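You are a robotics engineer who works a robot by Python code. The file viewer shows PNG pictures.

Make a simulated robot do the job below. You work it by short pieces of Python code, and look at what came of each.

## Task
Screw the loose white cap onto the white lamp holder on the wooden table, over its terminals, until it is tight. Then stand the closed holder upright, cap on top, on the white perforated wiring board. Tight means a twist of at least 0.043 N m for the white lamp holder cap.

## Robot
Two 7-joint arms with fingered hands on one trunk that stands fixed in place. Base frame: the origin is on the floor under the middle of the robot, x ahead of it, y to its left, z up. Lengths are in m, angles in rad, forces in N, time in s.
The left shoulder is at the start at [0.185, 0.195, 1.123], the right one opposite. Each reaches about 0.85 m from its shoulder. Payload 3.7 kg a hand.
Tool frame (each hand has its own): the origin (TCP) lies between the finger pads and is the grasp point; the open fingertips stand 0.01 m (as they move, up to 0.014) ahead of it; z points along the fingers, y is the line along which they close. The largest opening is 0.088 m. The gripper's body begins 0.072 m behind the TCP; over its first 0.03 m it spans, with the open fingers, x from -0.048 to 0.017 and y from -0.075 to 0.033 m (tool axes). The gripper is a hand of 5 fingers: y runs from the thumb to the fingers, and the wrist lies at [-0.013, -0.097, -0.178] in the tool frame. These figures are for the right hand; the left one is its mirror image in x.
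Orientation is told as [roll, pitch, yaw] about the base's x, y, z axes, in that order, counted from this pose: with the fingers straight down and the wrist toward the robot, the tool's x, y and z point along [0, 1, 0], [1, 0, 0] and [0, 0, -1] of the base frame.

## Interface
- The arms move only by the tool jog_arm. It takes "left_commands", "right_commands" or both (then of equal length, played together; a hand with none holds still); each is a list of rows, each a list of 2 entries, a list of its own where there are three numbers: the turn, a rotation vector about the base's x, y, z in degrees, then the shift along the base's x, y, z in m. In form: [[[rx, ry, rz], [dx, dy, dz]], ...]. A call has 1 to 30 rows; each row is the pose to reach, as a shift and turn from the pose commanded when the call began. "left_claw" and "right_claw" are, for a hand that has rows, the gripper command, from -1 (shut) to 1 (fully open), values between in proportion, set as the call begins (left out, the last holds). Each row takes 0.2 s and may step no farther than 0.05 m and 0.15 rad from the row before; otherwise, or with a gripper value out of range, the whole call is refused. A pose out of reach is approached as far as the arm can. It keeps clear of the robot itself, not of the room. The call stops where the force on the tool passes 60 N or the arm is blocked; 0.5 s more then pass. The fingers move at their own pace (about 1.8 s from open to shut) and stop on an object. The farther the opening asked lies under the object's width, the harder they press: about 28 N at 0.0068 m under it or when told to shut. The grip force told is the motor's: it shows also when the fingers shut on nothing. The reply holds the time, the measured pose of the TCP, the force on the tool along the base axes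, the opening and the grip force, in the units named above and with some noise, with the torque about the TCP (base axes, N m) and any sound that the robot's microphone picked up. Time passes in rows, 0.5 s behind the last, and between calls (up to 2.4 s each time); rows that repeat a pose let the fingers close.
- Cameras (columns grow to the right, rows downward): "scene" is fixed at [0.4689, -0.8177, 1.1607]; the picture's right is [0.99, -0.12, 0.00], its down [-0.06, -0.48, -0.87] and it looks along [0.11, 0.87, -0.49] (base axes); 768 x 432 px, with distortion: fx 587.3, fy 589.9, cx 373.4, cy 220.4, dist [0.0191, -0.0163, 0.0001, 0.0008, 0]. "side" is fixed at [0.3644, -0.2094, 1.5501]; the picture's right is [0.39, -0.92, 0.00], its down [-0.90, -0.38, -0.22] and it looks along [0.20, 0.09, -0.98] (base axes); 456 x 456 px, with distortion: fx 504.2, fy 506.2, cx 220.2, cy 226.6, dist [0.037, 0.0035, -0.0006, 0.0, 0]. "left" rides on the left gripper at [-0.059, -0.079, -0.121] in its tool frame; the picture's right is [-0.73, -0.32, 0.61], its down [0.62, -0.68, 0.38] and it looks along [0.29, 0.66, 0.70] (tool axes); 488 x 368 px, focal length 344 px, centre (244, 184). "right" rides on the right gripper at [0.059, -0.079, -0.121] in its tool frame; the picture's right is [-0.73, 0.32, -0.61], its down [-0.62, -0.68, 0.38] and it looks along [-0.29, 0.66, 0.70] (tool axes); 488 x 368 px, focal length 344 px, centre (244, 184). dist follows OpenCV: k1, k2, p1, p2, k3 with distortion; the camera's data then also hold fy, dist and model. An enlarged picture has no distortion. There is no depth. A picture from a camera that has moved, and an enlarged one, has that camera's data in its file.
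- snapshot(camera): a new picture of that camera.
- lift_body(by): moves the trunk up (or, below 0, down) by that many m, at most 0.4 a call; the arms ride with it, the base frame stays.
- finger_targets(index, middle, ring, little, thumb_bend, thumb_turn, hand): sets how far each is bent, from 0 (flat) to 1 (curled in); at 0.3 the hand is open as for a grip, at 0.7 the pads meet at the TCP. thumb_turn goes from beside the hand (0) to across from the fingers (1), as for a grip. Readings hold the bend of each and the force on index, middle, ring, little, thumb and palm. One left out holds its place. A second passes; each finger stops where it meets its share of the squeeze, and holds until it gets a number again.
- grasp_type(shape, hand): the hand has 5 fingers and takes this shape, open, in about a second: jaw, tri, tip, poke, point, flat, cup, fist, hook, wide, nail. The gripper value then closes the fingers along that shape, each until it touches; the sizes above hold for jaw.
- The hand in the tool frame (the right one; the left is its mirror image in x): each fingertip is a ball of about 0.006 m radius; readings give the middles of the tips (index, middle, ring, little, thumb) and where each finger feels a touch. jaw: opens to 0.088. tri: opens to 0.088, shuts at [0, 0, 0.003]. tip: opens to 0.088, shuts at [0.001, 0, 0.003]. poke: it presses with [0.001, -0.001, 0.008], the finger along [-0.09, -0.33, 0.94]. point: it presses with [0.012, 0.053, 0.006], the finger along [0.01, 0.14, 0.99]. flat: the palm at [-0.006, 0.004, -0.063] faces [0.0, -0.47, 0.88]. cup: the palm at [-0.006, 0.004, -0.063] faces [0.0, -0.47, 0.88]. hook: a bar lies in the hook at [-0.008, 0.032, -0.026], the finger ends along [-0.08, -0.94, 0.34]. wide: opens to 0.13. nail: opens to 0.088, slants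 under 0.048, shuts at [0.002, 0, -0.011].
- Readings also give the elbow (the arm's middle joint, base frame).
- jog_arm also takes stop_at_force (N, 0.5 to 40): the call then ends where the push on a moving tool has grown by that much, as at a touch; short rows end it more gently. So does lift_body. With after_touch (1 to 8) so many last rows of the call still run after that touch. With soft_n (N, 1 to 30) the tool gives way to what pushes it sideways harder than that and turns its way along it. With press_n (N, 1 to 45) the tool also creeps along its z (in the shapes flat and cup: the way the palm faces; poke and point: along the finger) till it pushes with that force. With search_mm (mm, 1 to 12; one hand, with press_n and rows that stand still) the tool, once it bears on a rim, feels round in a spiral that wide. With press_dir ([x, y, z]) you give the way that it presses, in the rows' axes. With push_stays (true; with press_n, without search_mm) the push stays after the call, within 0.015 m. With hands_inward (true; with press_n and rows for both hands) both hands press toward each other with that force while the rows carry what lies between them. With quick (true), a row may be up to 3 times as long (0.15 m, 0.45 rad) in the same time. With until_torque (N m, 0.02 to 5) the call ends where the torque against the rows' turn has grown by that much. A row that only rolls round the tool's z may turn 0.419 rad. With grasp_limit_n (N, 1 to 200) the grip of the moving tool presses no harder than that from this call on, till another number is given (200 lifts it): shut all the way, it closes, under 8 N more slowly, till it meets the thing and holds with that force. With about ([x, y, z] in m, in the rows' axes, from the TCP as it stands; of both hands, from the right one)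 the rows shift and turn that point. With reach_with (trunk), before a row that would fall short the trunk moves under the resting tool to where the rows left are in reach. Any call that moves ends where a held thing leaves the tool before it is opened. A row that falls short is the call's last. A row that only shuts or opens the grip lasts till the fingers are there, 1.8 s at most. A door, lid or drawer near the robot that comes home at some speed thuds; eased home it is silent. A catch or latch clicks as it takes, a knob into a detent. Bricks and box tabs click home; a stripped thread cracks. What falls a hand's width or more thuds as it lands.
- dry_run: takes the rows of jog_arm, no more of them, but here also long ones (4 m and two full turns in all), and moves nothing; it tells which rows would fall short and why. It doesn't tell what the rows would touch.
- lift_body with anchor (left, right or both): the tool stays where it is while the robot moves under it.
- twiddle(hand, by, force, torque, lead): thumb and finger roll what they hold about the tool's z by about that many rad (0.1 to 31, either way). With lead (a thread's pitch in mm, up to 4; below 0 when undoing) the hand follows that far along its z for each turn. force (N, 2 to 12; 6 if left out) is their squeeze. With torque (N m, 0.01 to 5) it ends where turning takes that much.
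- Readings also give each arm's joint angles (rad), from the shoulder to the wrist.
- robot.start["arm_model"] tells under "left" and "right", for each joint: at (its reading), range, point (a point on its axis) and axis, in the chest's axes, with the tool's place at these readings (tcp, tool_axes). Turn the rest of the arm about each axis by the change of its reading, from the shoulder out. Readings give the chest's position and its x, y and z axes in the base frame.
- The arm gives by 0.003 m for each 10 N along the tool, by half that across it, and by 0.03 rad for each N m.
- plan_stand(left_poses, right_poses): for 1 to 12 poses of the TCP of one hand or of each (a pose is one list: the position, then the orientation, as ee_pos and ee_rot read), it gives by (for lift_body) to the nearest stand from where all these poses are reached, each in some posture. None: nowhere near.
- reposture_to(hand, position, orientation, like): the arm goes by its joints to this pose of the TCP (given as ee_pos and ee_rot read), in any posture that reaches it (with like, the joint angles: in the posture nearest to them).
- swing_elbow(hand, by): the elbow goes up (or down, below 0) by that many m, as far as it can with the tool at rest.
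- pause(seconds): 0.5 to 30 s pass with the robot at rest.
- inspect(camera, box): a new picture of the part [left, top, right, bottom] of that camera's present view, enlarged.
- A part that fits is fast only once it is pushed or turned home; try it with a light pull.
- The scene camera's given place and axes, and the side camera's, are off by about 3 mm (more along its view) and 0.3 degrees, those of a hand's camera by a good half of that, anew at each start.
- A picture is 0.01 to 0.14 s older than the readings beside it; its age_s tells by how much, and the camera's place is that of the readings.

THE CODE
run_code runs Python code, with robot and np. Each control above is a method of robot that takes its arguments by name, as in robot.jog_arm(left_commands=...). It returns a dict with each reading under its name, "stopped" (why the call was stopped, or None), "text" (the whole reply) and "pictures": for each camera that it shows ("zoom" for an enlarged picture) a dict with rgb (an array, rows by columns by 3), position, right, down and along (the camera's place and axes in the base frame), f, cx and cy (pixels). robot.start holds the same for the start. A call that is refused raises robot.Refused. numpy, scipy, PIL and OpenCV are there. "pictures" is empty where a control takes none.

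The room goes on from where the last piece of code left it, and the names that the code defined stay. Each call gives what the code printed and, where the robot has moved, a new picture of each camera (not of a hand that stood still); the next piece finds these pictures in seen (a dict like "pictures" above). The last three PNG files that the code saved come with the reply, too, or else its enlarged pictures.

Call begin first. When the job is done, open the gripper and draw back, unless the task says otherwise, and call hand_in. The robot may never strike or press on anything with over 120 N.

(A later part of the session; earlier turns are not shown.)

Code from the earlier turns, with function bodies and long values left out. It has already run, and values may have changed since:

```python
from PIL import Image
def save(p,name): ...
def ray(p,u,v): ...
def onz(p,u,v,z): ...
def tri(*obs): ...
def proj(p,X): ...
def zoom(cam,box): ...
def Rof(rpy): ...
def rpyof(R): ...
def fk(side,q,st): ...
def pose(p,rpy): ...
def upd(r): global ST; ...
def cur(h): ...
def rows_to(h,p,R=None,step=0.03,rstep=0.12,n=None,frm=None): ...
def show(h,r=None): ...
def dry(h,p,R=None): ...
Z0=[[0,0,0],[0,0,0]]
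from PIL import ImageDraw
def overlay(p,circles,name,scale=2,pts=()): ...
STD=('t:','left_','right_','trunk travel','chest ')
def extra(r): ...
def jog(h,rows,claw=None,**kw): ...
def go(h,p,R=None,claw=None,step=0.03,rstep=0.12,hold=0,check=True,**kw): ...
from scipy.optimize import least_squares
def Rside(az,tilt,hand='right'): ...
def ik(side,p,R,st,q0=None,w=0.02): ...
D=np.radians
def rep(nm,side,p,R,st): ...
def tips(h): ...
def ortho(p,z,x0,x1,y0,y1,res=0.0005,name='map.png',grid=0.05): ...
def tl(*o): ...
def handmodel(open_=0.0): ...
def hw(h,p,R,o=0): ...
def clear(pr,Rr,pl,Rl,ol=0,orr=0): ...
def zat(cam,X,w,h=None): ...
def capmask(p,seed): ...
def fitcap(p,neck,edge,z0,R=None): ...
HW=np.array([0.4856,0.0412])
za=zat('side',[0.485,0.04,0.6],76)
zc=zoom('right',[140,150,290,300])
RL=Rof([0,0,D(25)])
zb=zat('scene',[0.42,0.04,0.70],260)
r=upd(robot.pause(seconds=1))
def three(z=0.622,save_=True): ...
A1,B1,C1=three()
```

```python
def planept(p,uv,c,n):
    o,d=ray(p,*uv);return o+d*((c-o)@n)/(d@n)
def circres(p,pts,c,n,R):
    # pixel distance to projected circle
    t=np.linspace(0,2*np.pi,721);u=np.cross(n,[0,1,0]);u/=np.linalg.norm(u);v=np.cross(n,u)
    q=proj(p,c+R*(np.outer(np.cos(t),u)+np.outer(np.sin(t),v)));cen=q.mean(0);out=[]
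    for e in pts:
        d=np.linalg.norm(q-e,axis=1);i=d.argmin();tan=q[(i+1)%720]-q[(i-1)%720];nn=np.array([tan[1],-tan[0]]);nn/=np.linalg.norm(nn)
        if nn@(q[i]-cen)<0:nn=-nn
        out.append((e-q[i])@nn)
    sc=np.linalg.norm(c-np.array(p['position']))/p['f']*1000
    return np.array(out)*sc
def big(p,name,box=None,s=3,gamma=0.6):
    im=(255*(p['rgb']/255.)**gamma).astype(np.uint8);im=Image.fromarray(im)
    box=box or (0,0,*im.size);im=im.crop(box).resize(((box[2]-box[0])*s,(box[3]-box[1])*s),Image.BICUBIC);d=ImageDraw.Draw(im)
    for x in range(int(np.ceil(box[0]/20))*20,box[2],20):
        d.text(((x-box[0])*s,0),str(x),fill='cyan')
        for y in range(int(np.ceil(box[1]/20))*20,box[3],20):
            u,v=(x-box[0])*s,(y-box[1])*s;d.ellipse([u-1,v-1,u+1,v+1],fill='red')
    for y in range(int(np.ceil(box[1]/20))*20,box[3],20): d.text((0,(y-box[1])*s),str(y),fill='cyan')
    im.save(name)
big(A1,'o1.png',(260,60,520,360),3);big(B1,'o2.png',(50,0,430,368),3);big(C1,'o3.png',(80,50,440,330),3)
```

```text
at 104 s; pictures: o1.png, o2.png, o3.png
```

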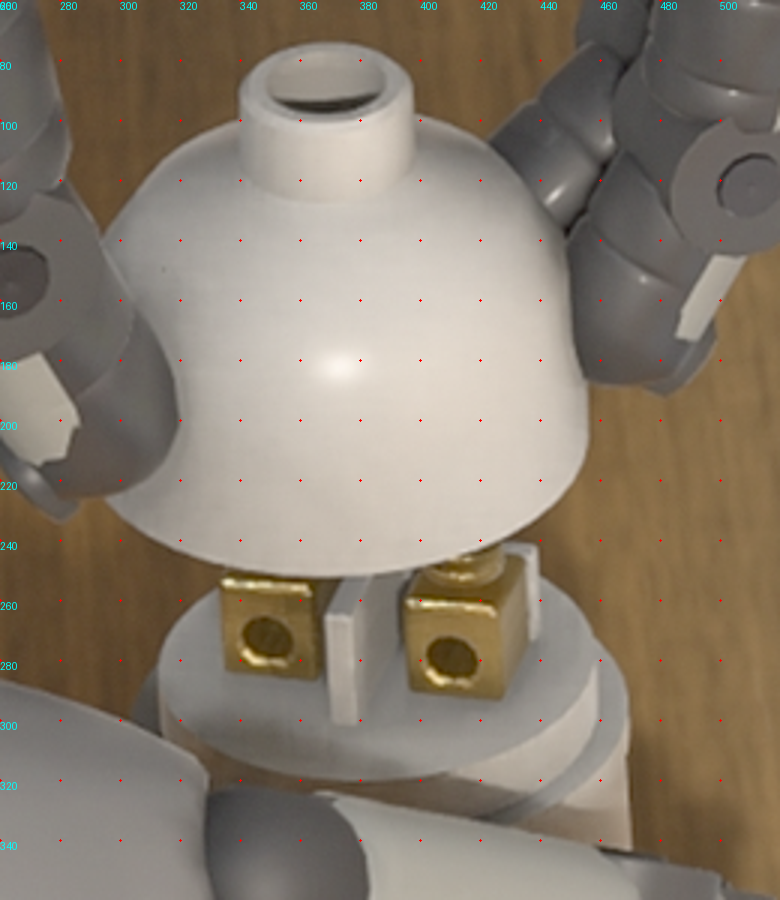

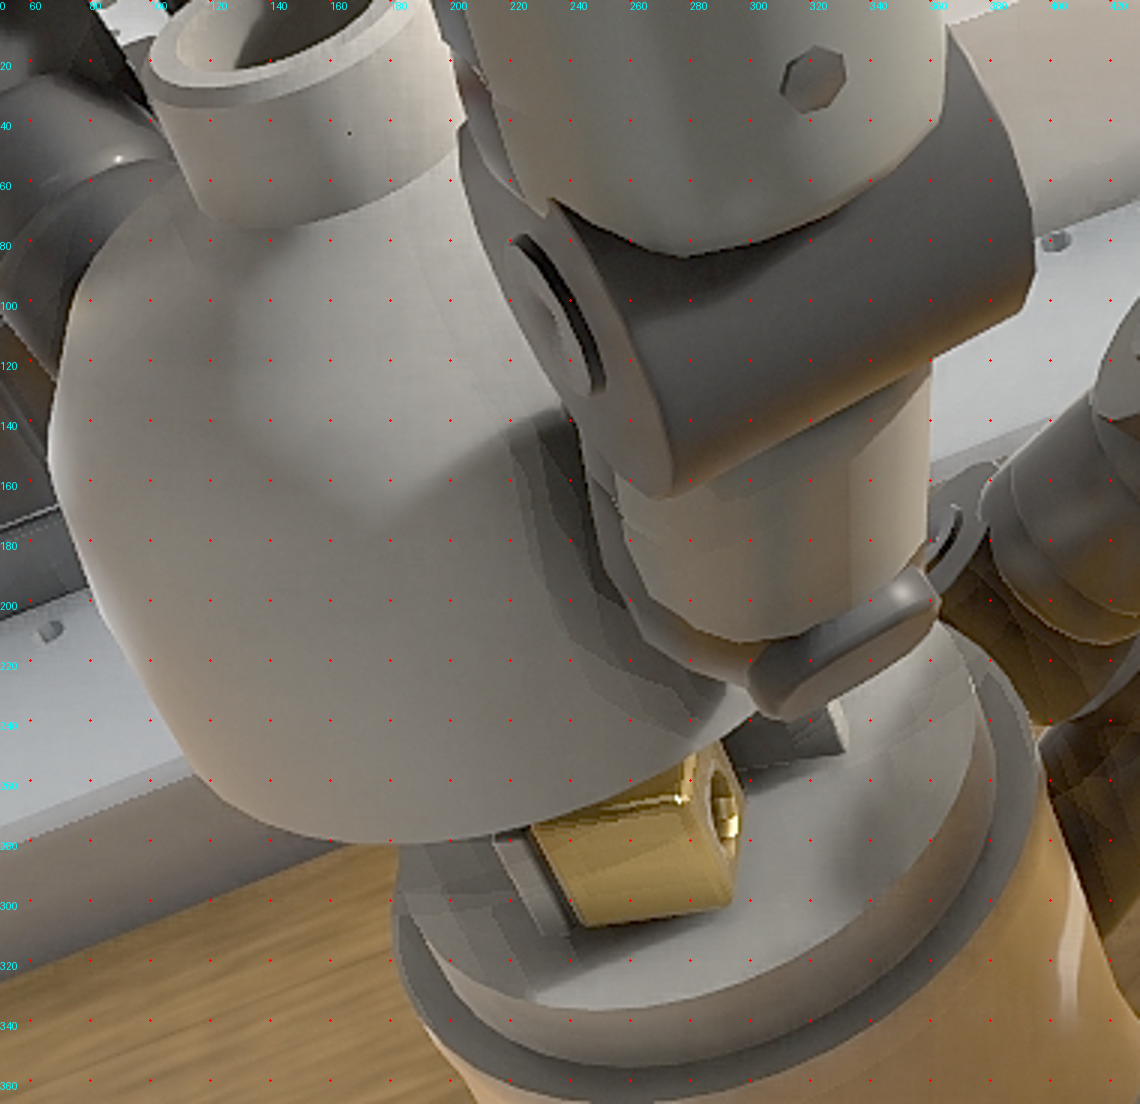

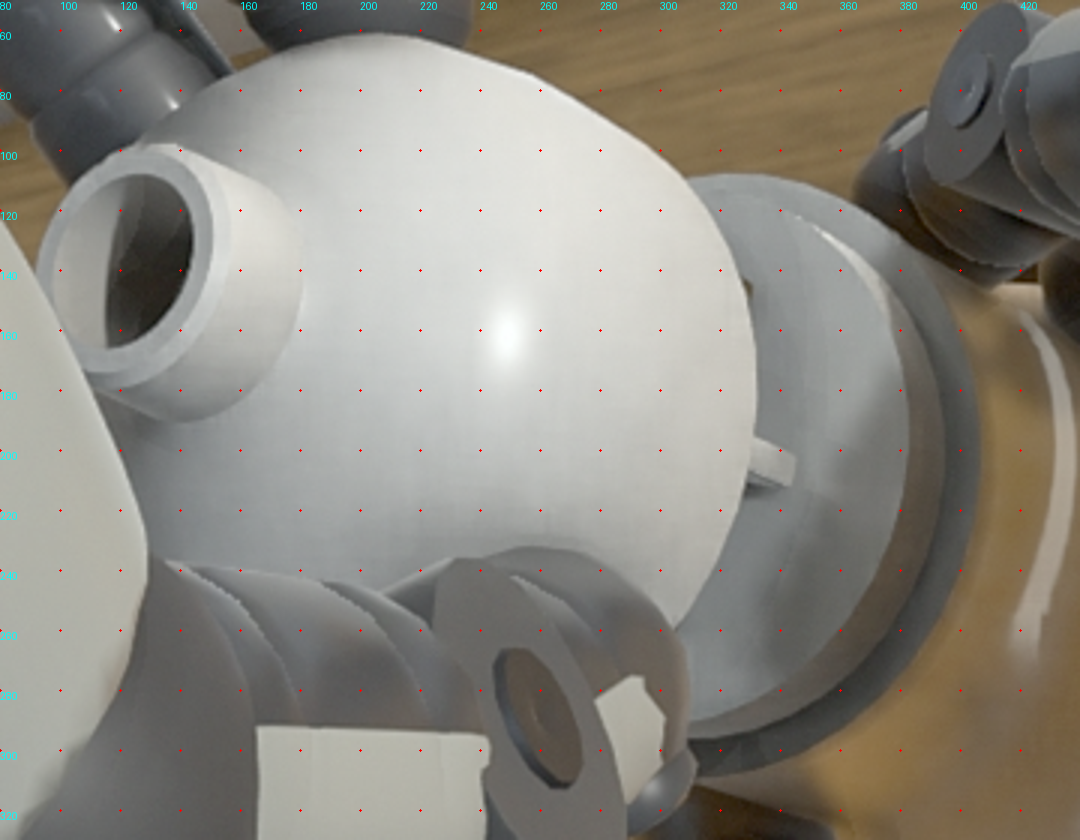

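```python
def U(pts,box,s=3): return np.array(pts,float)/s+np.array(box[:2])
bA,bB,bC=(260,60),(50,0),(80,50)
obs=[dict(p=A1,
  neck=U([(159,668),(175,625),(215,595),(182,718),(240,755),(320,777),(400,779),(480,765),(560,728),(598,668),(585,620),(548,585)],bA),
  rim=U([(105,500),(150,535),(220,562),(320,577),(420,567),(500,541),(560,498),(587,445)],bA),
  top=U([(327,80)],bA)),
 dict(p=B1,
  neck=U([(408,905),(450,960),(520,997),(600,1010),(700,997),(800,955),(890,885),(955,795),(977,720),(965,660)],bB),
  rim=U([(195,772),(225,803),(280,830),(350,843),(440,843),(530,825),(620,792),(700,750),(750,712)],bB),top=None),
 dict(p=C1,
  neck=U([(800,215),(860,268),(898,350),(909,440),(897,530),(855,625),(785,692),(700,720)],bC),
  rim=U([(690,180),(730,245),(752,320),(757,400),(748,480),(720,560),(680,622)],bC),top=U([(123,260)],bC))]
def fitrel(obs,fix=None):
    def f(x):
        h=np.array([HW[0],HW[1],0.6085]);Rn,Rc,Hc=x[0:3];c=h+x[3:6];n=np.array([x[6],x[7],1.]);n/=np.linalg.norm(n);res=[]
        for i,o in enumerate(obs):
            p=dict(o['p']);off=x[8+3*i:11+3*i];p['position']=np.array(p['position'])+off
            res+=list(off*1000/3*0.15)
            res+=list(circres(p,o['neck'],h,np.array([0,0,1.]),Rn));res+=list(circres(p,o['rim'],c,n,Rc))
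            if o['top'] is not None: res+=list((proj(p,c+n*Hc)[0]-o['top'][0])*np.linalg.norm(c-p['position'])/p['f']*1000*2)
        res.append((Hc-0.030)*1000*0.1)
        return res
    x0=np.r_[0.0157,0.0177,0.03,0,0,0.015,0,0,np.zeros(3*len(obs))]
    s=least_squares(f,x0,x_scale=np.r_[[0.001]*6,0.02,0.02,[0.001]*3*len(obs)],diff_step=None)
    print('Rn,Rc,Hc',s.x[:3],'cap rel',s.x[3:6],'tilt',s.x[6:8],'camoffs',s.x[8:],'rms',np.sqrt(np.mean(s.fun**2)).round(3));return s.x
xr=fitrel(obs)
```

```text
Rn,Rc,Hc [0.0155 0.0177 0.0297] cap rel [-0.0019  0.0026  0.0173] tilt [ 0.0165 -0.0227] camoffs [ 0.0005  0.0011  0.0005 -0.001   0.      0.0025 -0.0005  0.0025  0.0003] rms 0.137
at 104 s; pictures: none, as the robot has not moved
```

```python
P1=cur('left')
rv=[-0.6,-0.45,0]
r=jog('left',[[rv,[0.0019,-0.0026,0]]]*3+[[rv,[0.0019,-0.0026,-0.002*(i+1)]] for i in range(5)]+[[rv,[0.0019,-0.0026,-0.010]]]*2,stop_at_force=3)
r=upd(robot.pause(seconds=1));show('left',r);show('right',r)
print(cur('left')[0]-P1[0])
A2,B2,C2=three()
big(A2,'o1.png',(260,100,520,360),3);big(B2,'o2.png',(70,20,430,368),3);big(C2,'o3.png',(80,50,440,330),3)
```

```text
left pos [0.4879, 0.039, 0.6268] rot [-0.011, 0.0, 0.44] F [-0.6, -0.3, 0.1] T [-0.01, -0.01, 0.01] w 0.0275 gf 6.2 ff [3.1, 3.4, 0.0, 0.1, 6.1, 0.0] elbow [0.3197, 0.3097, 0.8393] stopped None
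   > left joints allow a turn about the tool's z of: [2.094, -1.396]
left pos [0.4879, 0.0392, 0.6269] rot [-0.01, 0.0, 0.441] F [-0.2, -0.8, -0.8] T [0.0, 0.02, 0.03] w 0.0275 gf 5.8 ff [3.0, 3.3, 0.0, 0.0, 6.1, 0.0] elbow [0.3197, 0.3097, 0.8393] stopped None
right pos [0.4853, 0.0385, 0.5791] rot [0.959, 0.001, -0.615] F [-0.8, -0.4, 0.7] T [-0.01, 0.01, -0.01] w 0.0294 gf 11.7 ff [5.0, 5.7, 0.1, 0.1, 10.7, 0.0] elbow [0.1011, -0.2077, 0.7998] stopped None
[ 0.0026 -0.0048 -0.0089]
at 107 s; pictures: scene, left, side, o1.png, o2.png, o3.png
```

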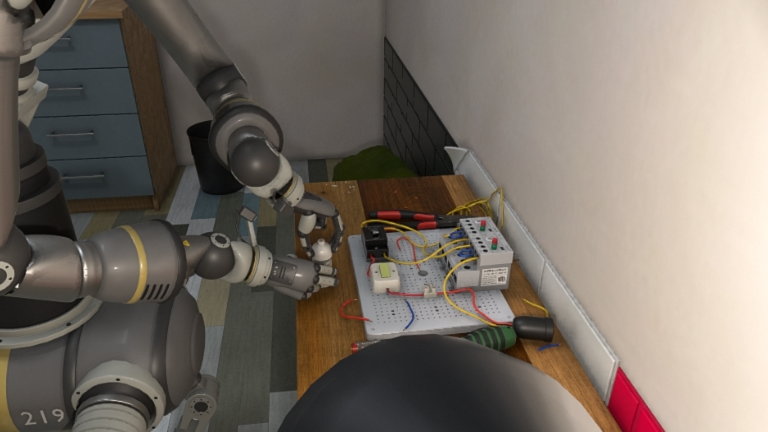

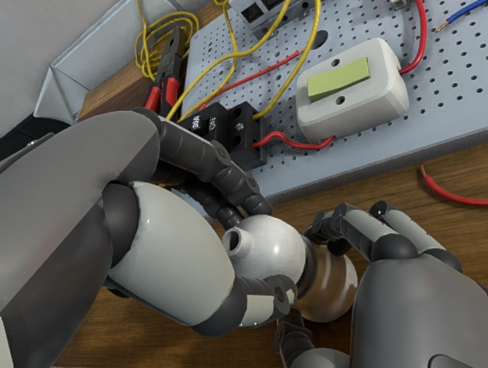

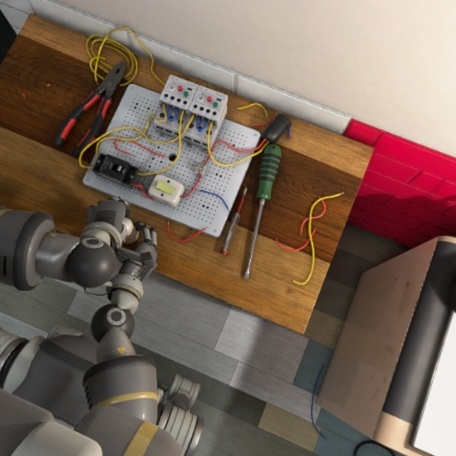

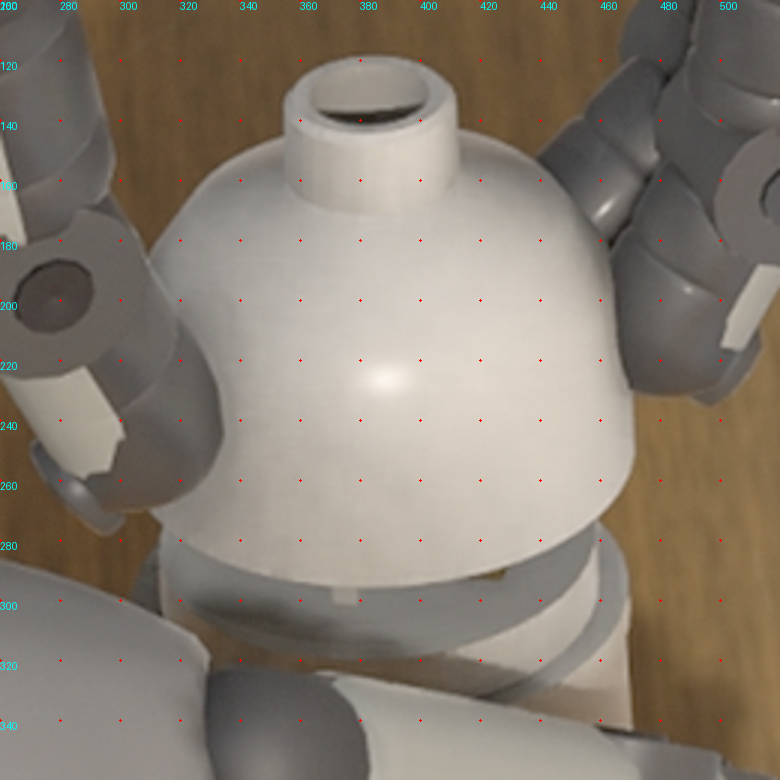

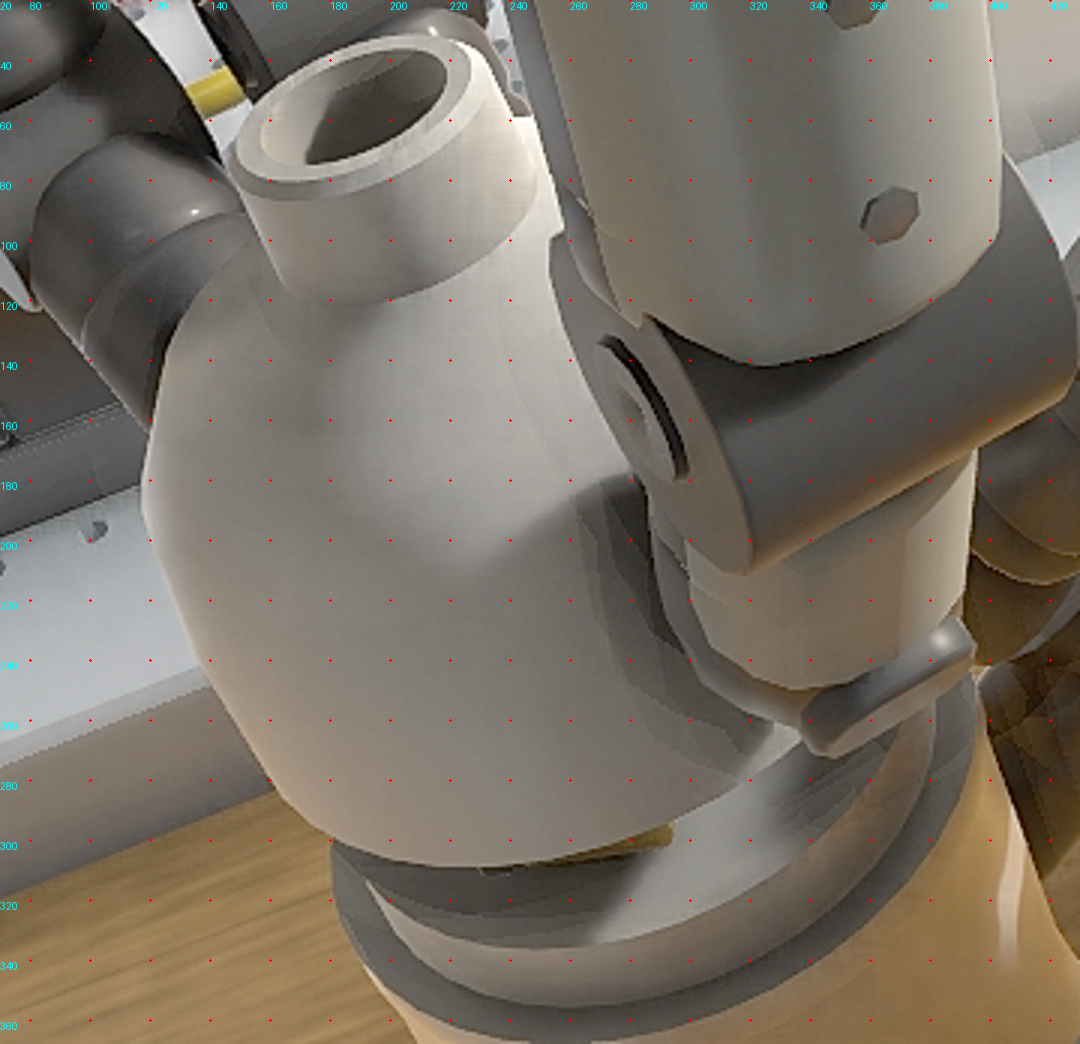

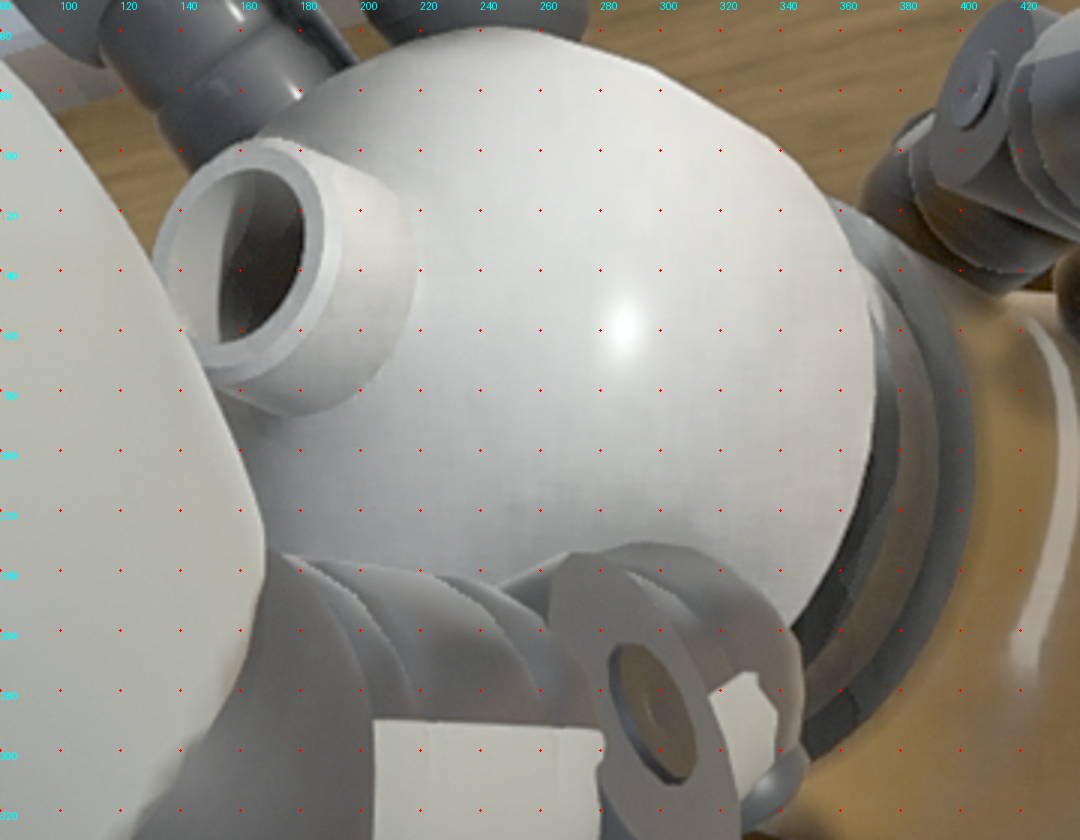

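```python
bA2,bB2,bC2=(260,100),(70,20),(80,50)
obs2=[dict(p=A2,neck=obs[0]['neck'],
  rim=U([(152,512),(200,548),(270,575),(370,587),(460,578),(540,553),(605,510),(633,462)],bA2),top=U([(371,92)],bA2)),
 dict(p=B2,neck=obs[1]['neck'],
  rim=U([(282,797),(320,830),(380,856),(460,867),(550,860),(640,833),(720,797),(795,748)],bB2),top=U([(354,106)],bB2)),
 dict(p=C2,neck=U([(878,310),(897,390),(897,470),(880,545),(845,620),(812,660)],bC2),
  rim=U([(822,190),(858,260),(875,340),(875,420),(860,500),(832,570),(795,622)],bC2),top=U([(236,256)],bC2))]
xr=fitrel(obs2)
```

```text
Rn,Rc,Hc [0.0155 0.0178 0.0294] cap rel [ 0.0005 -0.0007  0.0078] tilt [0.0134 0.0198] camoffs [ 0.0004  0.0011  0.0005 -0.0012  0.      0.0027 -0.0005  0.001   0.0007] rms 0.11
at 107 s; pictures: none, as the robot has not moved
```

```python
P2=cur('left')
r=jog('left',[[[0,0,0],[-0.0004,0.0005,-0.001*(i+1)]] for i in range(5)]+[[[0,0,0],[-0.0004,0.0005,-0.005]]]*2,stop_at_force=3)
print(cur('left')[0]-P2[0])
r=upd(robot.pause(seconds=0.5));print(cur('left')[0]-P2[0])
```

```text
left pos [0.4871, 0.0397, 0.6217] rot [-0.011, 0.001, 0.44] F [0.8, 0.6, -0.4] T [0.0, 0.0, 0.03] w 0.0275 gf 5.9 ff [3.0, 3.3, 0.1, 0.0, 6.0, 0.0] elbow [0.3171, 0.3099, 0.839] stopped None
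   > left joints allow a turn about the tool's z of: [2.094, -1.571]
[-0.0008  0.0005 -0.0052]
[-0.0009  0.0006 -0.0052]
at 109 s; pictures: scene, left, side
```

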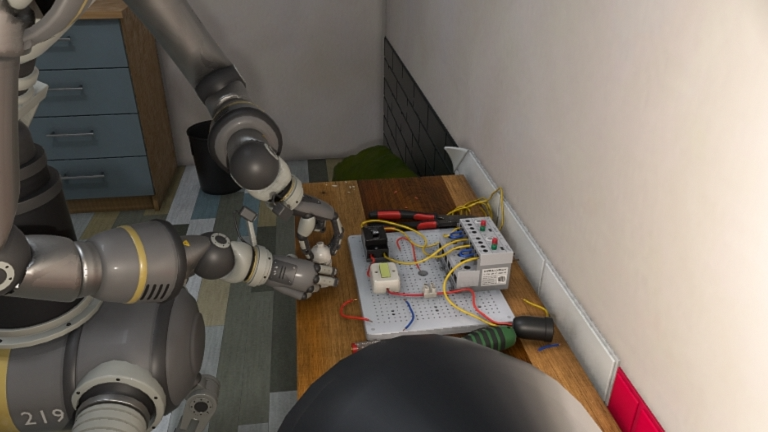

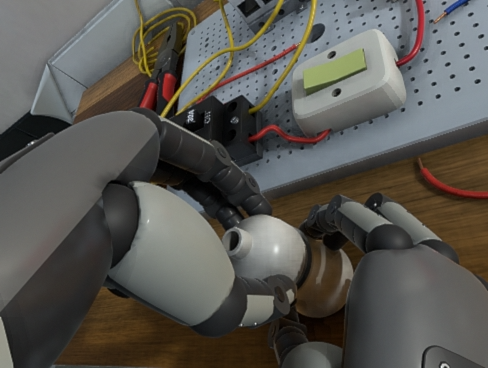

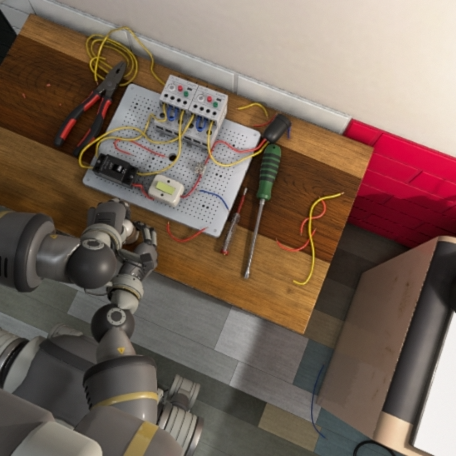

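```python
r=jog('left',[[[0,0,0],[0,0,-0.0005*(i+1)]] for i in range(18)],stop_at_force=3)
r=upd(robot.pause(seconds=1));show('left',r);show('right',r);print(cur('left')[0]-P2[0],r['left_touch'])
A3,B3,C3=three()
big(A3,'o1.png',(260,100,520,360),3);big(B3,'o2.png',(70,20,430,368),3);big(C3,'o3.png',(80,50,440,330),3)
```

```text
left pos [0.4875, 0.0402, 0.6184] rot [-0.009, -0.001, 0.44] F [0.0, -0.2, 1.3] T [0.03, 0.0, -0.01] w 0.0272 gf 5.7 ff [3.1, 3.8, 0.1, 0.0, 5.9, 0.0] elbow [0.3187, 0.3095, 0.8362] stopped stopped in row 10 (left hand): the force on the tool changed by as much as was asked; the commanded pose now lies on the row's line, as far along as the tool got
   > left joints allow a turn about the tool's z of: [2.094, -1.571]
   > stopped in row 10 (left hand): the force on the tool changed by as much as was asked; the commanded pose now lies on the row's line, as far along as the tool got
left pos [0.4876, 0.0401, 0.6185] rot [-0.009, -0.001, 0.44] F [0.8, 0.4, 0.5] T [0.01, 0.02, -0.01] w 0.0272 gf 5.4 ff [3.0, 3.8, 0.0, 0.0, 6.1, 0.0] elbow [0.3187, 0.3095, 0.8362] stopped None
right pos [0.4848, 0.0385, 0.5792] rot [0.958, 0.002, -0.613] F [0.1, -1.3, 0.7] T [0.01, -0.02, 0.01] w 0.0295 gf 11.5 ff [5.3, 5.8, 0.0, 0.0, 11.1, 0.1] elbow [0.1011, -0.2077, 0.7998] stopped None
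[-0.0003  0.0009 -0.0084] [[-0.0066, 0.0143, 0.0044], [0.0066, 0.016, 0.0028], None, None, [0.0005, -0.0165, 0.0027]]
at 112 s; pictures: scene, side, o1.png, o2.png, o3.png
```

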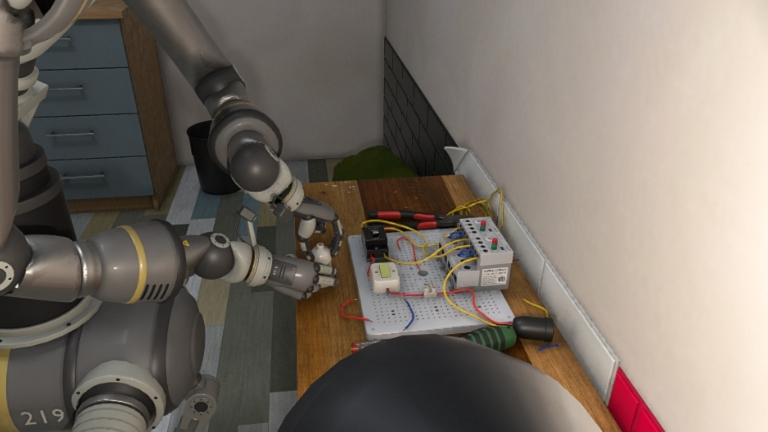

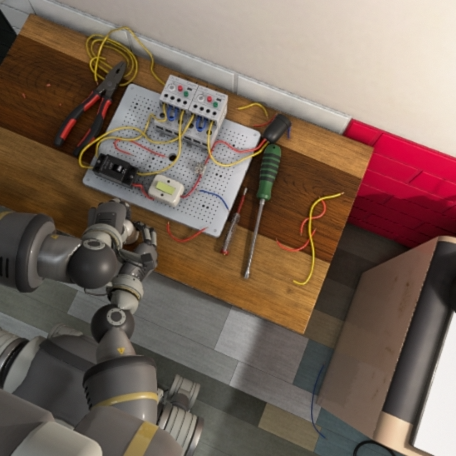

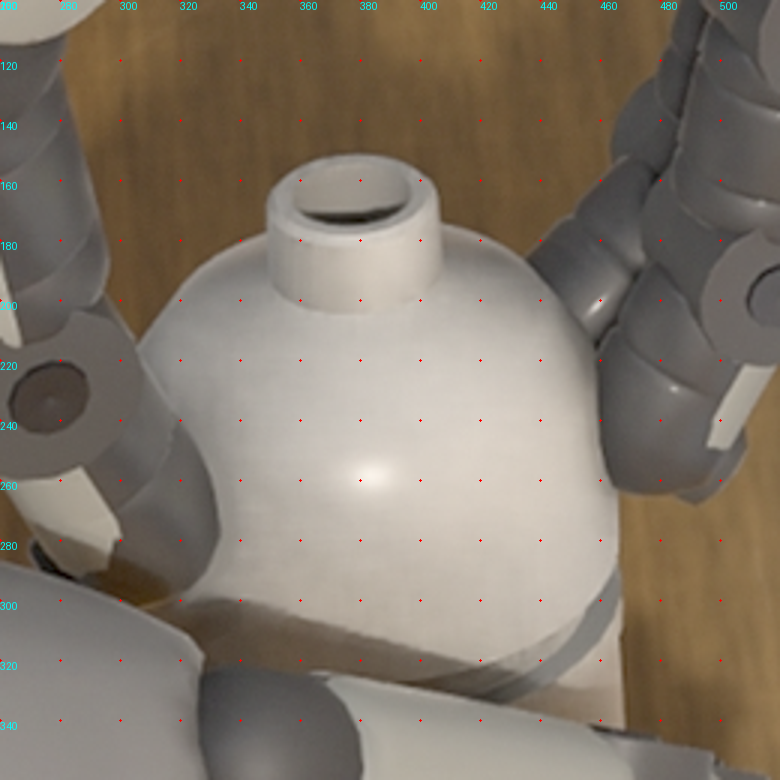

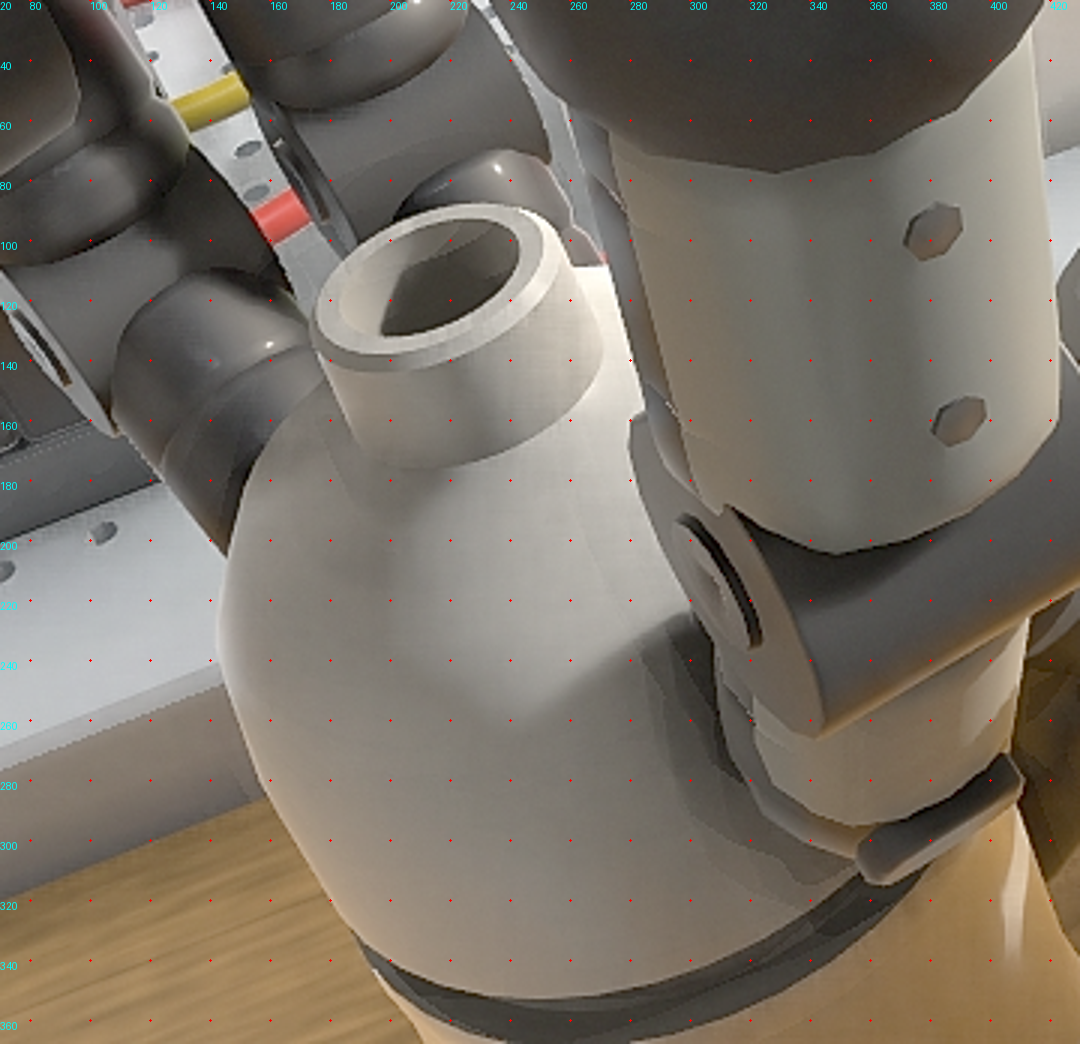

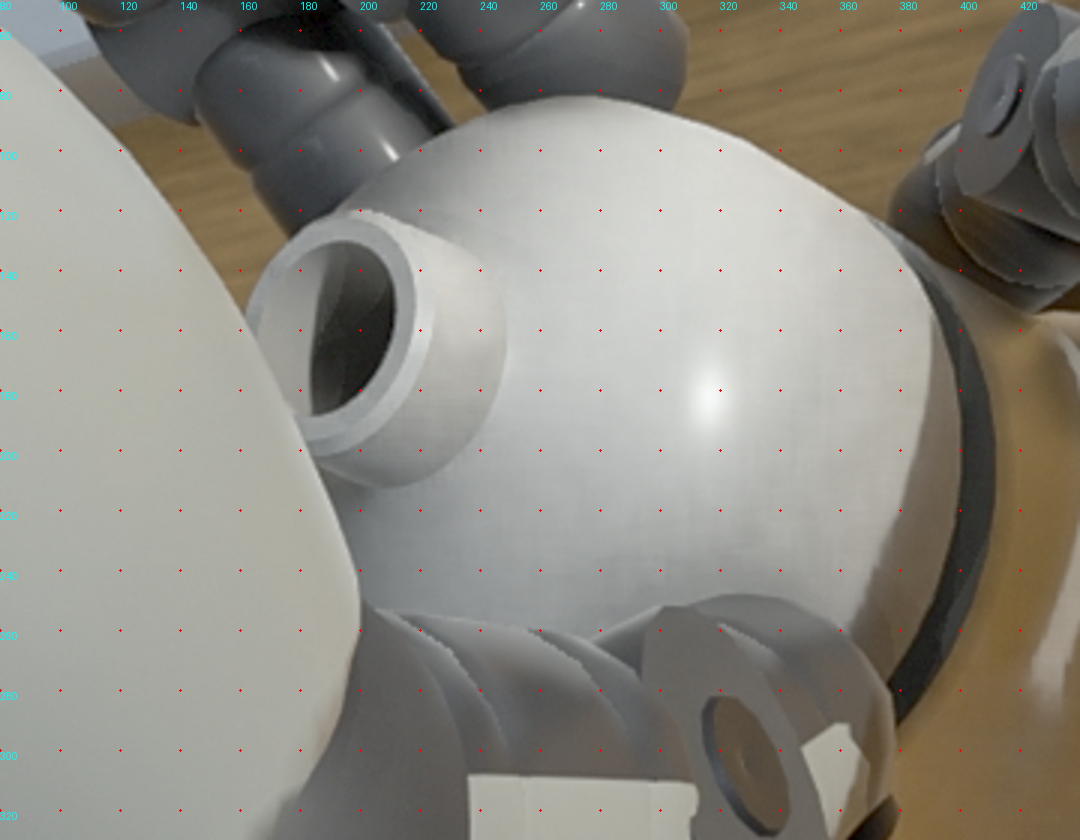

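```python
def turnrows(deg,step=3.0,hold=1):
    n=int(np.ceil(abs(deg)/step));rows=[[[0,0,deg*(i+1)/n],[0,0,0]] for i in range(n)];return rows+[rows[-1]]*hold
print(robot.dry_run(left_commands=turnrows(-30))['text'])
r=jog('left',turnrows(-30),press_n=3,until_torque=0.1);show('right',r);print(r['left_touch'],r['left_fingertips'])
zb=zat('scene',[0.42,0.04,0.70],220);A4=zat('scene',[HW[0],HW[1],0.622],64,54);B4=zat('right',[HW[0],HW[1],0.612],190)
```

```text
every row is in reach
left fingertips at the last pose, as now bent (base frame): [[0.504, 0.032, 0.616], [0.508, 0.046, 0.615], [0.485, 0.062, 0.673], [0.485, 0.073, 0.678], [0.467, 0.041, 0.616]]
left pos [0.4868, 0.0401, 0.6185] rot [-0.013, -0.003, -0.086] F [-0.2, 0.0, 3.6] T [-0.01, -0.01, 0.01] w 0.0272 gf 6.0 ff [2.8, 3.5, 0.0, 0.0, 7.1, 0.1] elbow [0.3266, 0.3561, 0.8674] stopped None
   > left joints allow a turn about the tool's z of: [1.571, -2.094]
right pos [0.4849, 0.0384, 0.5794] rot [0.957, -0.001, -0.613] F [-0.1, 1.0, 0.6] T [-0.04, -0.05, 0.01] w 0.0284 gf 11.4 ff [5.7, 6.3, 0.0, 0.0, 11.3, 0.0] elbow [0.1011, -0.2077, 0.7998] stopped None
[[-0.006, 0.0137, 0.0031], [0.0058, 0.0155, 0.003], None, None, [0.0006, -0.0182, 0.0019]] [[-0.0064, 0.0185, 0.0029], [0.0068, 0.0201, 0.0038], [0.0207, -0.0032, -0.0557], [0.031, -0.0053, -0.06], [-0.0011, -0.0193, 0.0019]]
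at 115 s; pictures: scene, left, side, 233_zoom.png, 235_zoom.png, 237_zoom.png
```

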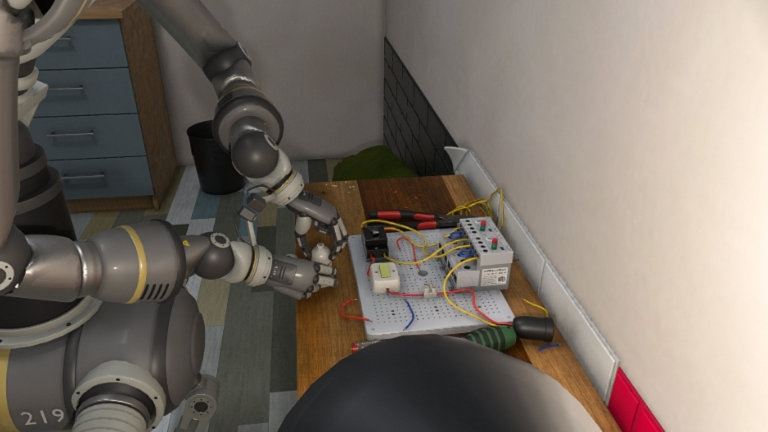

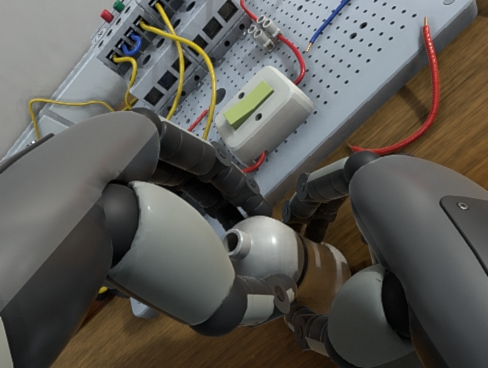

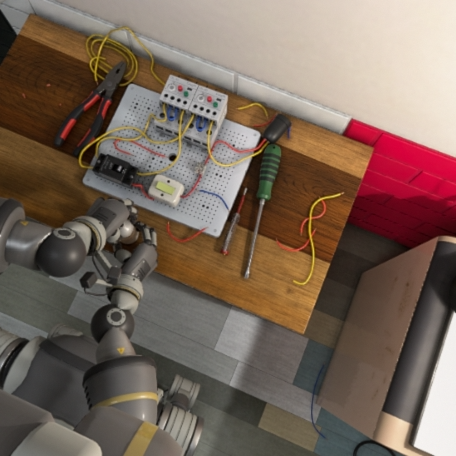

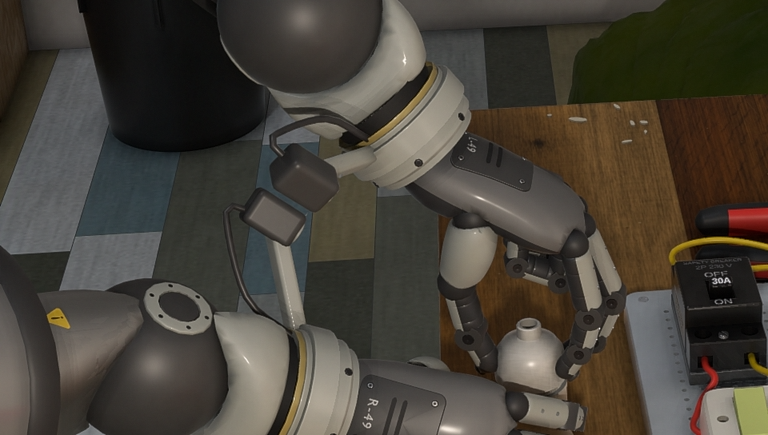

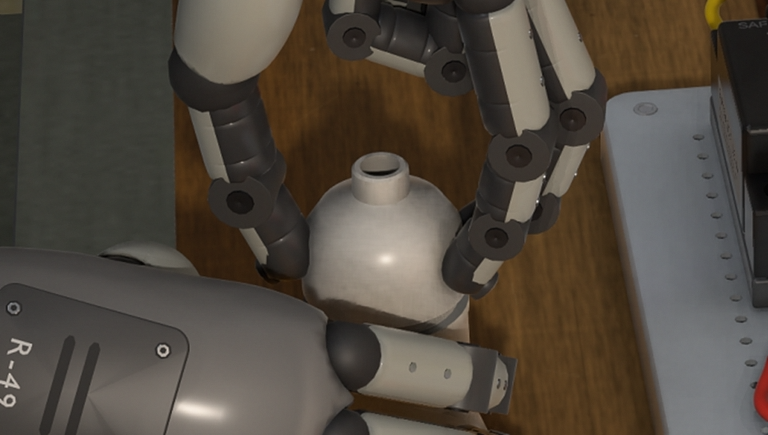

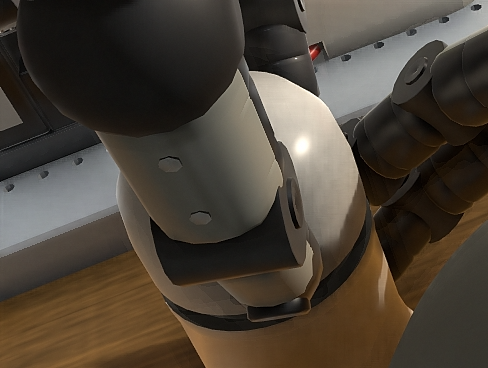

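```python
r=jog('left',[Z0]*4,claw=-0.05)
rows=[[[0,0,5.0*(i+1)],[0,0,0.001]] for i in range(10)]
print(robot.dry_run(left_commands=rows)['text'])
r=jog('left',rows+[rows[-1]],stop_at_force=3);show('right',r)
zb=zat('scene',[0.42,0.04,0.70],220);A4=zat('scene',[HW[0],HW[1],0.622],64,54);B4=zat('right',[HW[0],HW[1],0.612],190)
```

```text
left pos [0.4872, 0.0404, 0.618] rot [-0.013, -0.003, -0.086] F [1.5, 0.5, -0.3] T [-0.01, 0.01, 0.01] w 0.0415 gf 0.1 ff [0.0, 0.0, 0.0, 0.2, 0.0, 0.0] elbow [0.3266, 0.3561, 0.8674] stopped None
   > left joints allow a turn about the tool's z of: [1.571, -2.094]
every row is in reach
left fingertips at the last pose, as now bent (base frame): [[0.511, 0.055, 0.616], [0.501, 0.064, 0.616], [0.467, 0.051, 0.664], [0.46, 0.057, 0.67], [0.467, 0.021, 0.617]]
left pos [0.4868, 0.041, 0.6201] rot [-0.015, -0.001, 0.789] F [1.1, 0.4, -0.7] T [0.02, 0.05, -0.01] w 0.0415 gf 0.0 ff [0.0, 0.0, 0.1, 0.0, 0.0, 0.0] elbow [0.299, 0.2687, 0.8202] stopped None
   > left joints allow a turn about the tool's z of: [2.443, -1.222]
right pos [0.4859, 0.0387, 0.5808] rot [0.957, 0.001, -0.613] F [0.4, 0.1, 2.3] T [0.01, 0.0, -0.01] w 0.0285 gf 12.1 ff [5.4, 6.7, 0.0, 0.0, 12.1, 0.1] elbow [0.1011, -0.2077, 0.7998] stopped None
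at 119 s; pictures: scene, left, side, 243_zoom.png, 245_zoom.png, 247_zoom.png
```

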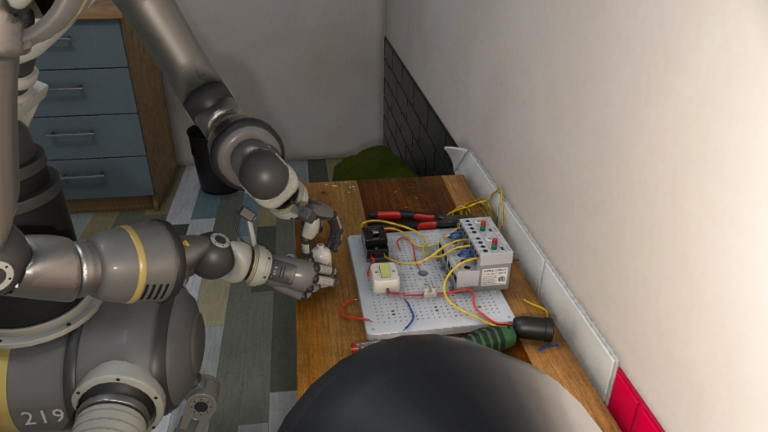

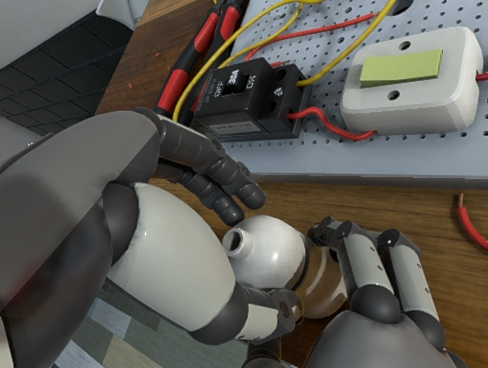

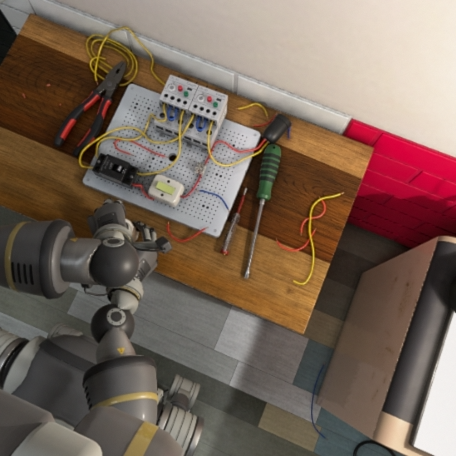

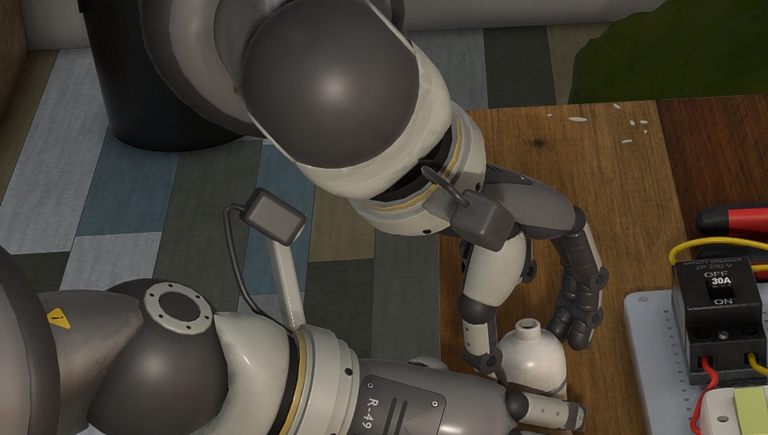

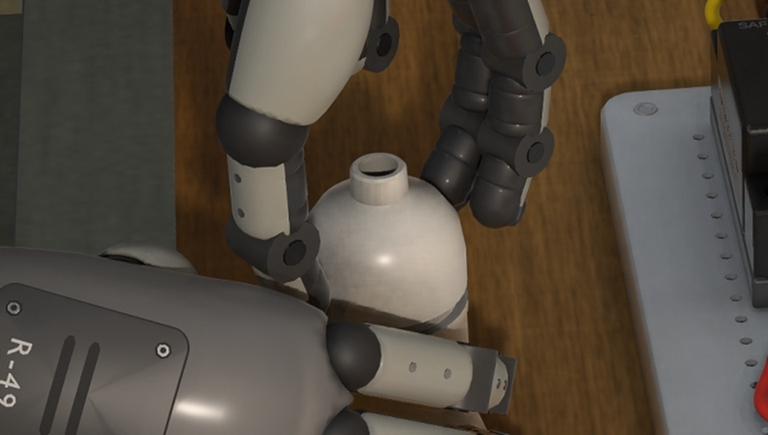

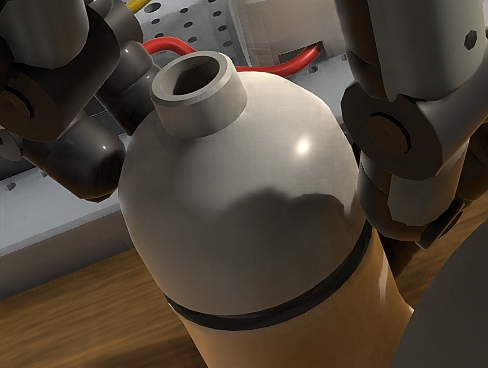

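```python
TOT=30.0;GAP=[]
def gapview():
    return zoom('right',[190,225,270,285])
def stroke(deg=50,tq=0.07,grip=6,press=3):
    global TOT
    r=upd(robot.jog_arm(left_commands=[Z0]*7,left_claw=-1,grasp_limit_n=grip));y0=r['left_ee_rot'][2]
    print('grip',r['left_ee_pos'],r['left_width'],r['left_finger forces'],r['left_force'],r['stopped'])
    r=upd(robot.jog_arm(left_commands=turnrows(-deg,2.5),press_n=press,until_torque=tq))
    TOT+=np.degrees(y0-r['left_ee_rot'][2])
    print('turn',round(TOT),r['left_ee_pos'],r['left_ee_rot'],'F',r['left_force'],'T',r['left_ft_torque'],'Tr',r['right_ft_torque'],r['left_width'],r['left_finger forces'],r['stopped'])
    for l in r['text'].split('\n'):
        if not l.startswith(STD) and 'joints allow' not in l: print('   >',l)
    return r
def back(yaw=45,dz=0.0):
    r=upd(robot.jog_arm(left_commands=[Z0]*4,left_claw=-0.05))
    deg=yaw-np.degrees(r['left_ee_rot'][2]);n=max(1,int(np.ceil(abs(deg)/5)))
    rows=[[[0,0,deg*(i+1)/n],[0,0,dz]] for i in range(n)]
    r=upd(robot.jog_arm(left_commands=rows+[rows[-1]],stop_at_force=3))
    print('back',r['left_ee_pos'],r['left_ee_rot'],r['left_force'],r['left_finger forces'],r['stopped'])
    GAP.append((TOT,gapview()));return r
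GAP.append((TOT,gapview()))
for i in range(3):
    r=stroke()
    if r['stopped']:break
    r=back(dz=0.0005)
    if r['stopped']:break
def sheet(items,name,cols=2):
    w,h=488,368;rows=(len(items)+cols-1)//cols;im=Image.new('RGB',(w*cols,h*rows))
    for i,(t,p) in enumerate(items):
        a=Image.fromarray((255*(p['rgb']/255.)**0.7).astype(np.uint8));ImageDraw.Draw(a).text((5,5),str(round(t)),fill='red');im.paste(a,((i%cols)*w,(i//cols)*h))
    im.save(name)
sheet(GAP[-4:],'o1.png')
```

```text
grip [0.487, 0.041, 0.6201] 0.0278 [2.0, 2.6, 0.0, 0.0, 4.1, 0.1] [0.7, -0.4, 0.0] None
turn 80 [0.4851, 0.0403, 0.6182] [-0.015, -0.003, -0.086] F [-0.5, 0.5, 2.6] T [0.02, -0.03, 0.03] Tr [-0.02, -0.05, -0.04] 0.029 [1.8, 3.1, 0.0, 0.0, 5.3, 0.0] None
back [0.4872, 0.0376, 0.6169] [-0.018, 0.001, 0.784] [-0.2, -0.9, -0.1] [0.0, 0.0, 0.0, 0.1, 0.0, 0.0] None
grip [0.4873, 0.038, 0.6168] 0.0288 [2.5, 3.2, 0.1, 0.0, 4.0, 0.1] [1.6, 0.6, 0.7] None
turn 130 [0.4871, 0.0389, 0.6152] [-0.013, 0.0, -0.09] F [-0.3, 0.8, 2.7] T [-0.08, 0.04, 0.01] Tr [0.01, -0.03, -0.01] 0.0305 [1.7, 3.5, 0.0, 0.0, 5.5, 0.0] None
back [0.4846, 0.0406, 0.6136] [-0.014, -0.002, 0.789] [-0.5, -1.6, -0.1] [0.1, 0.0, 0.0, 0.0, 0.0, 0.1] None
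grip [0.4864, 0.0399, 0.6147] 0.0281 [3.1, 2.6, 0.0, 0.0, 4.2, 0.0] [1.1, 0.1, 1.9] None
turn 180 [0.485, 0.0402, 0.6138] [-0.013, 0.0, -0.084] F [1.9, 0.1, 2.8] T [0.02, 0.0, 0.0] Tr [0.0, 0.0, -0.01] 0.0286 [2.7, 3.1, 0.1, 0.1, 4.7, 0.0] None
back [0.4847, 0.0418, 0.6129] [-0.013, 0.001, 0.783] [-0.6, 0.5, -0.1] [0.0, 0.0, 0.0, 0.1, 0.0, 0.0] None
at 153 s; pictures: scene, left, side, o1.png
```

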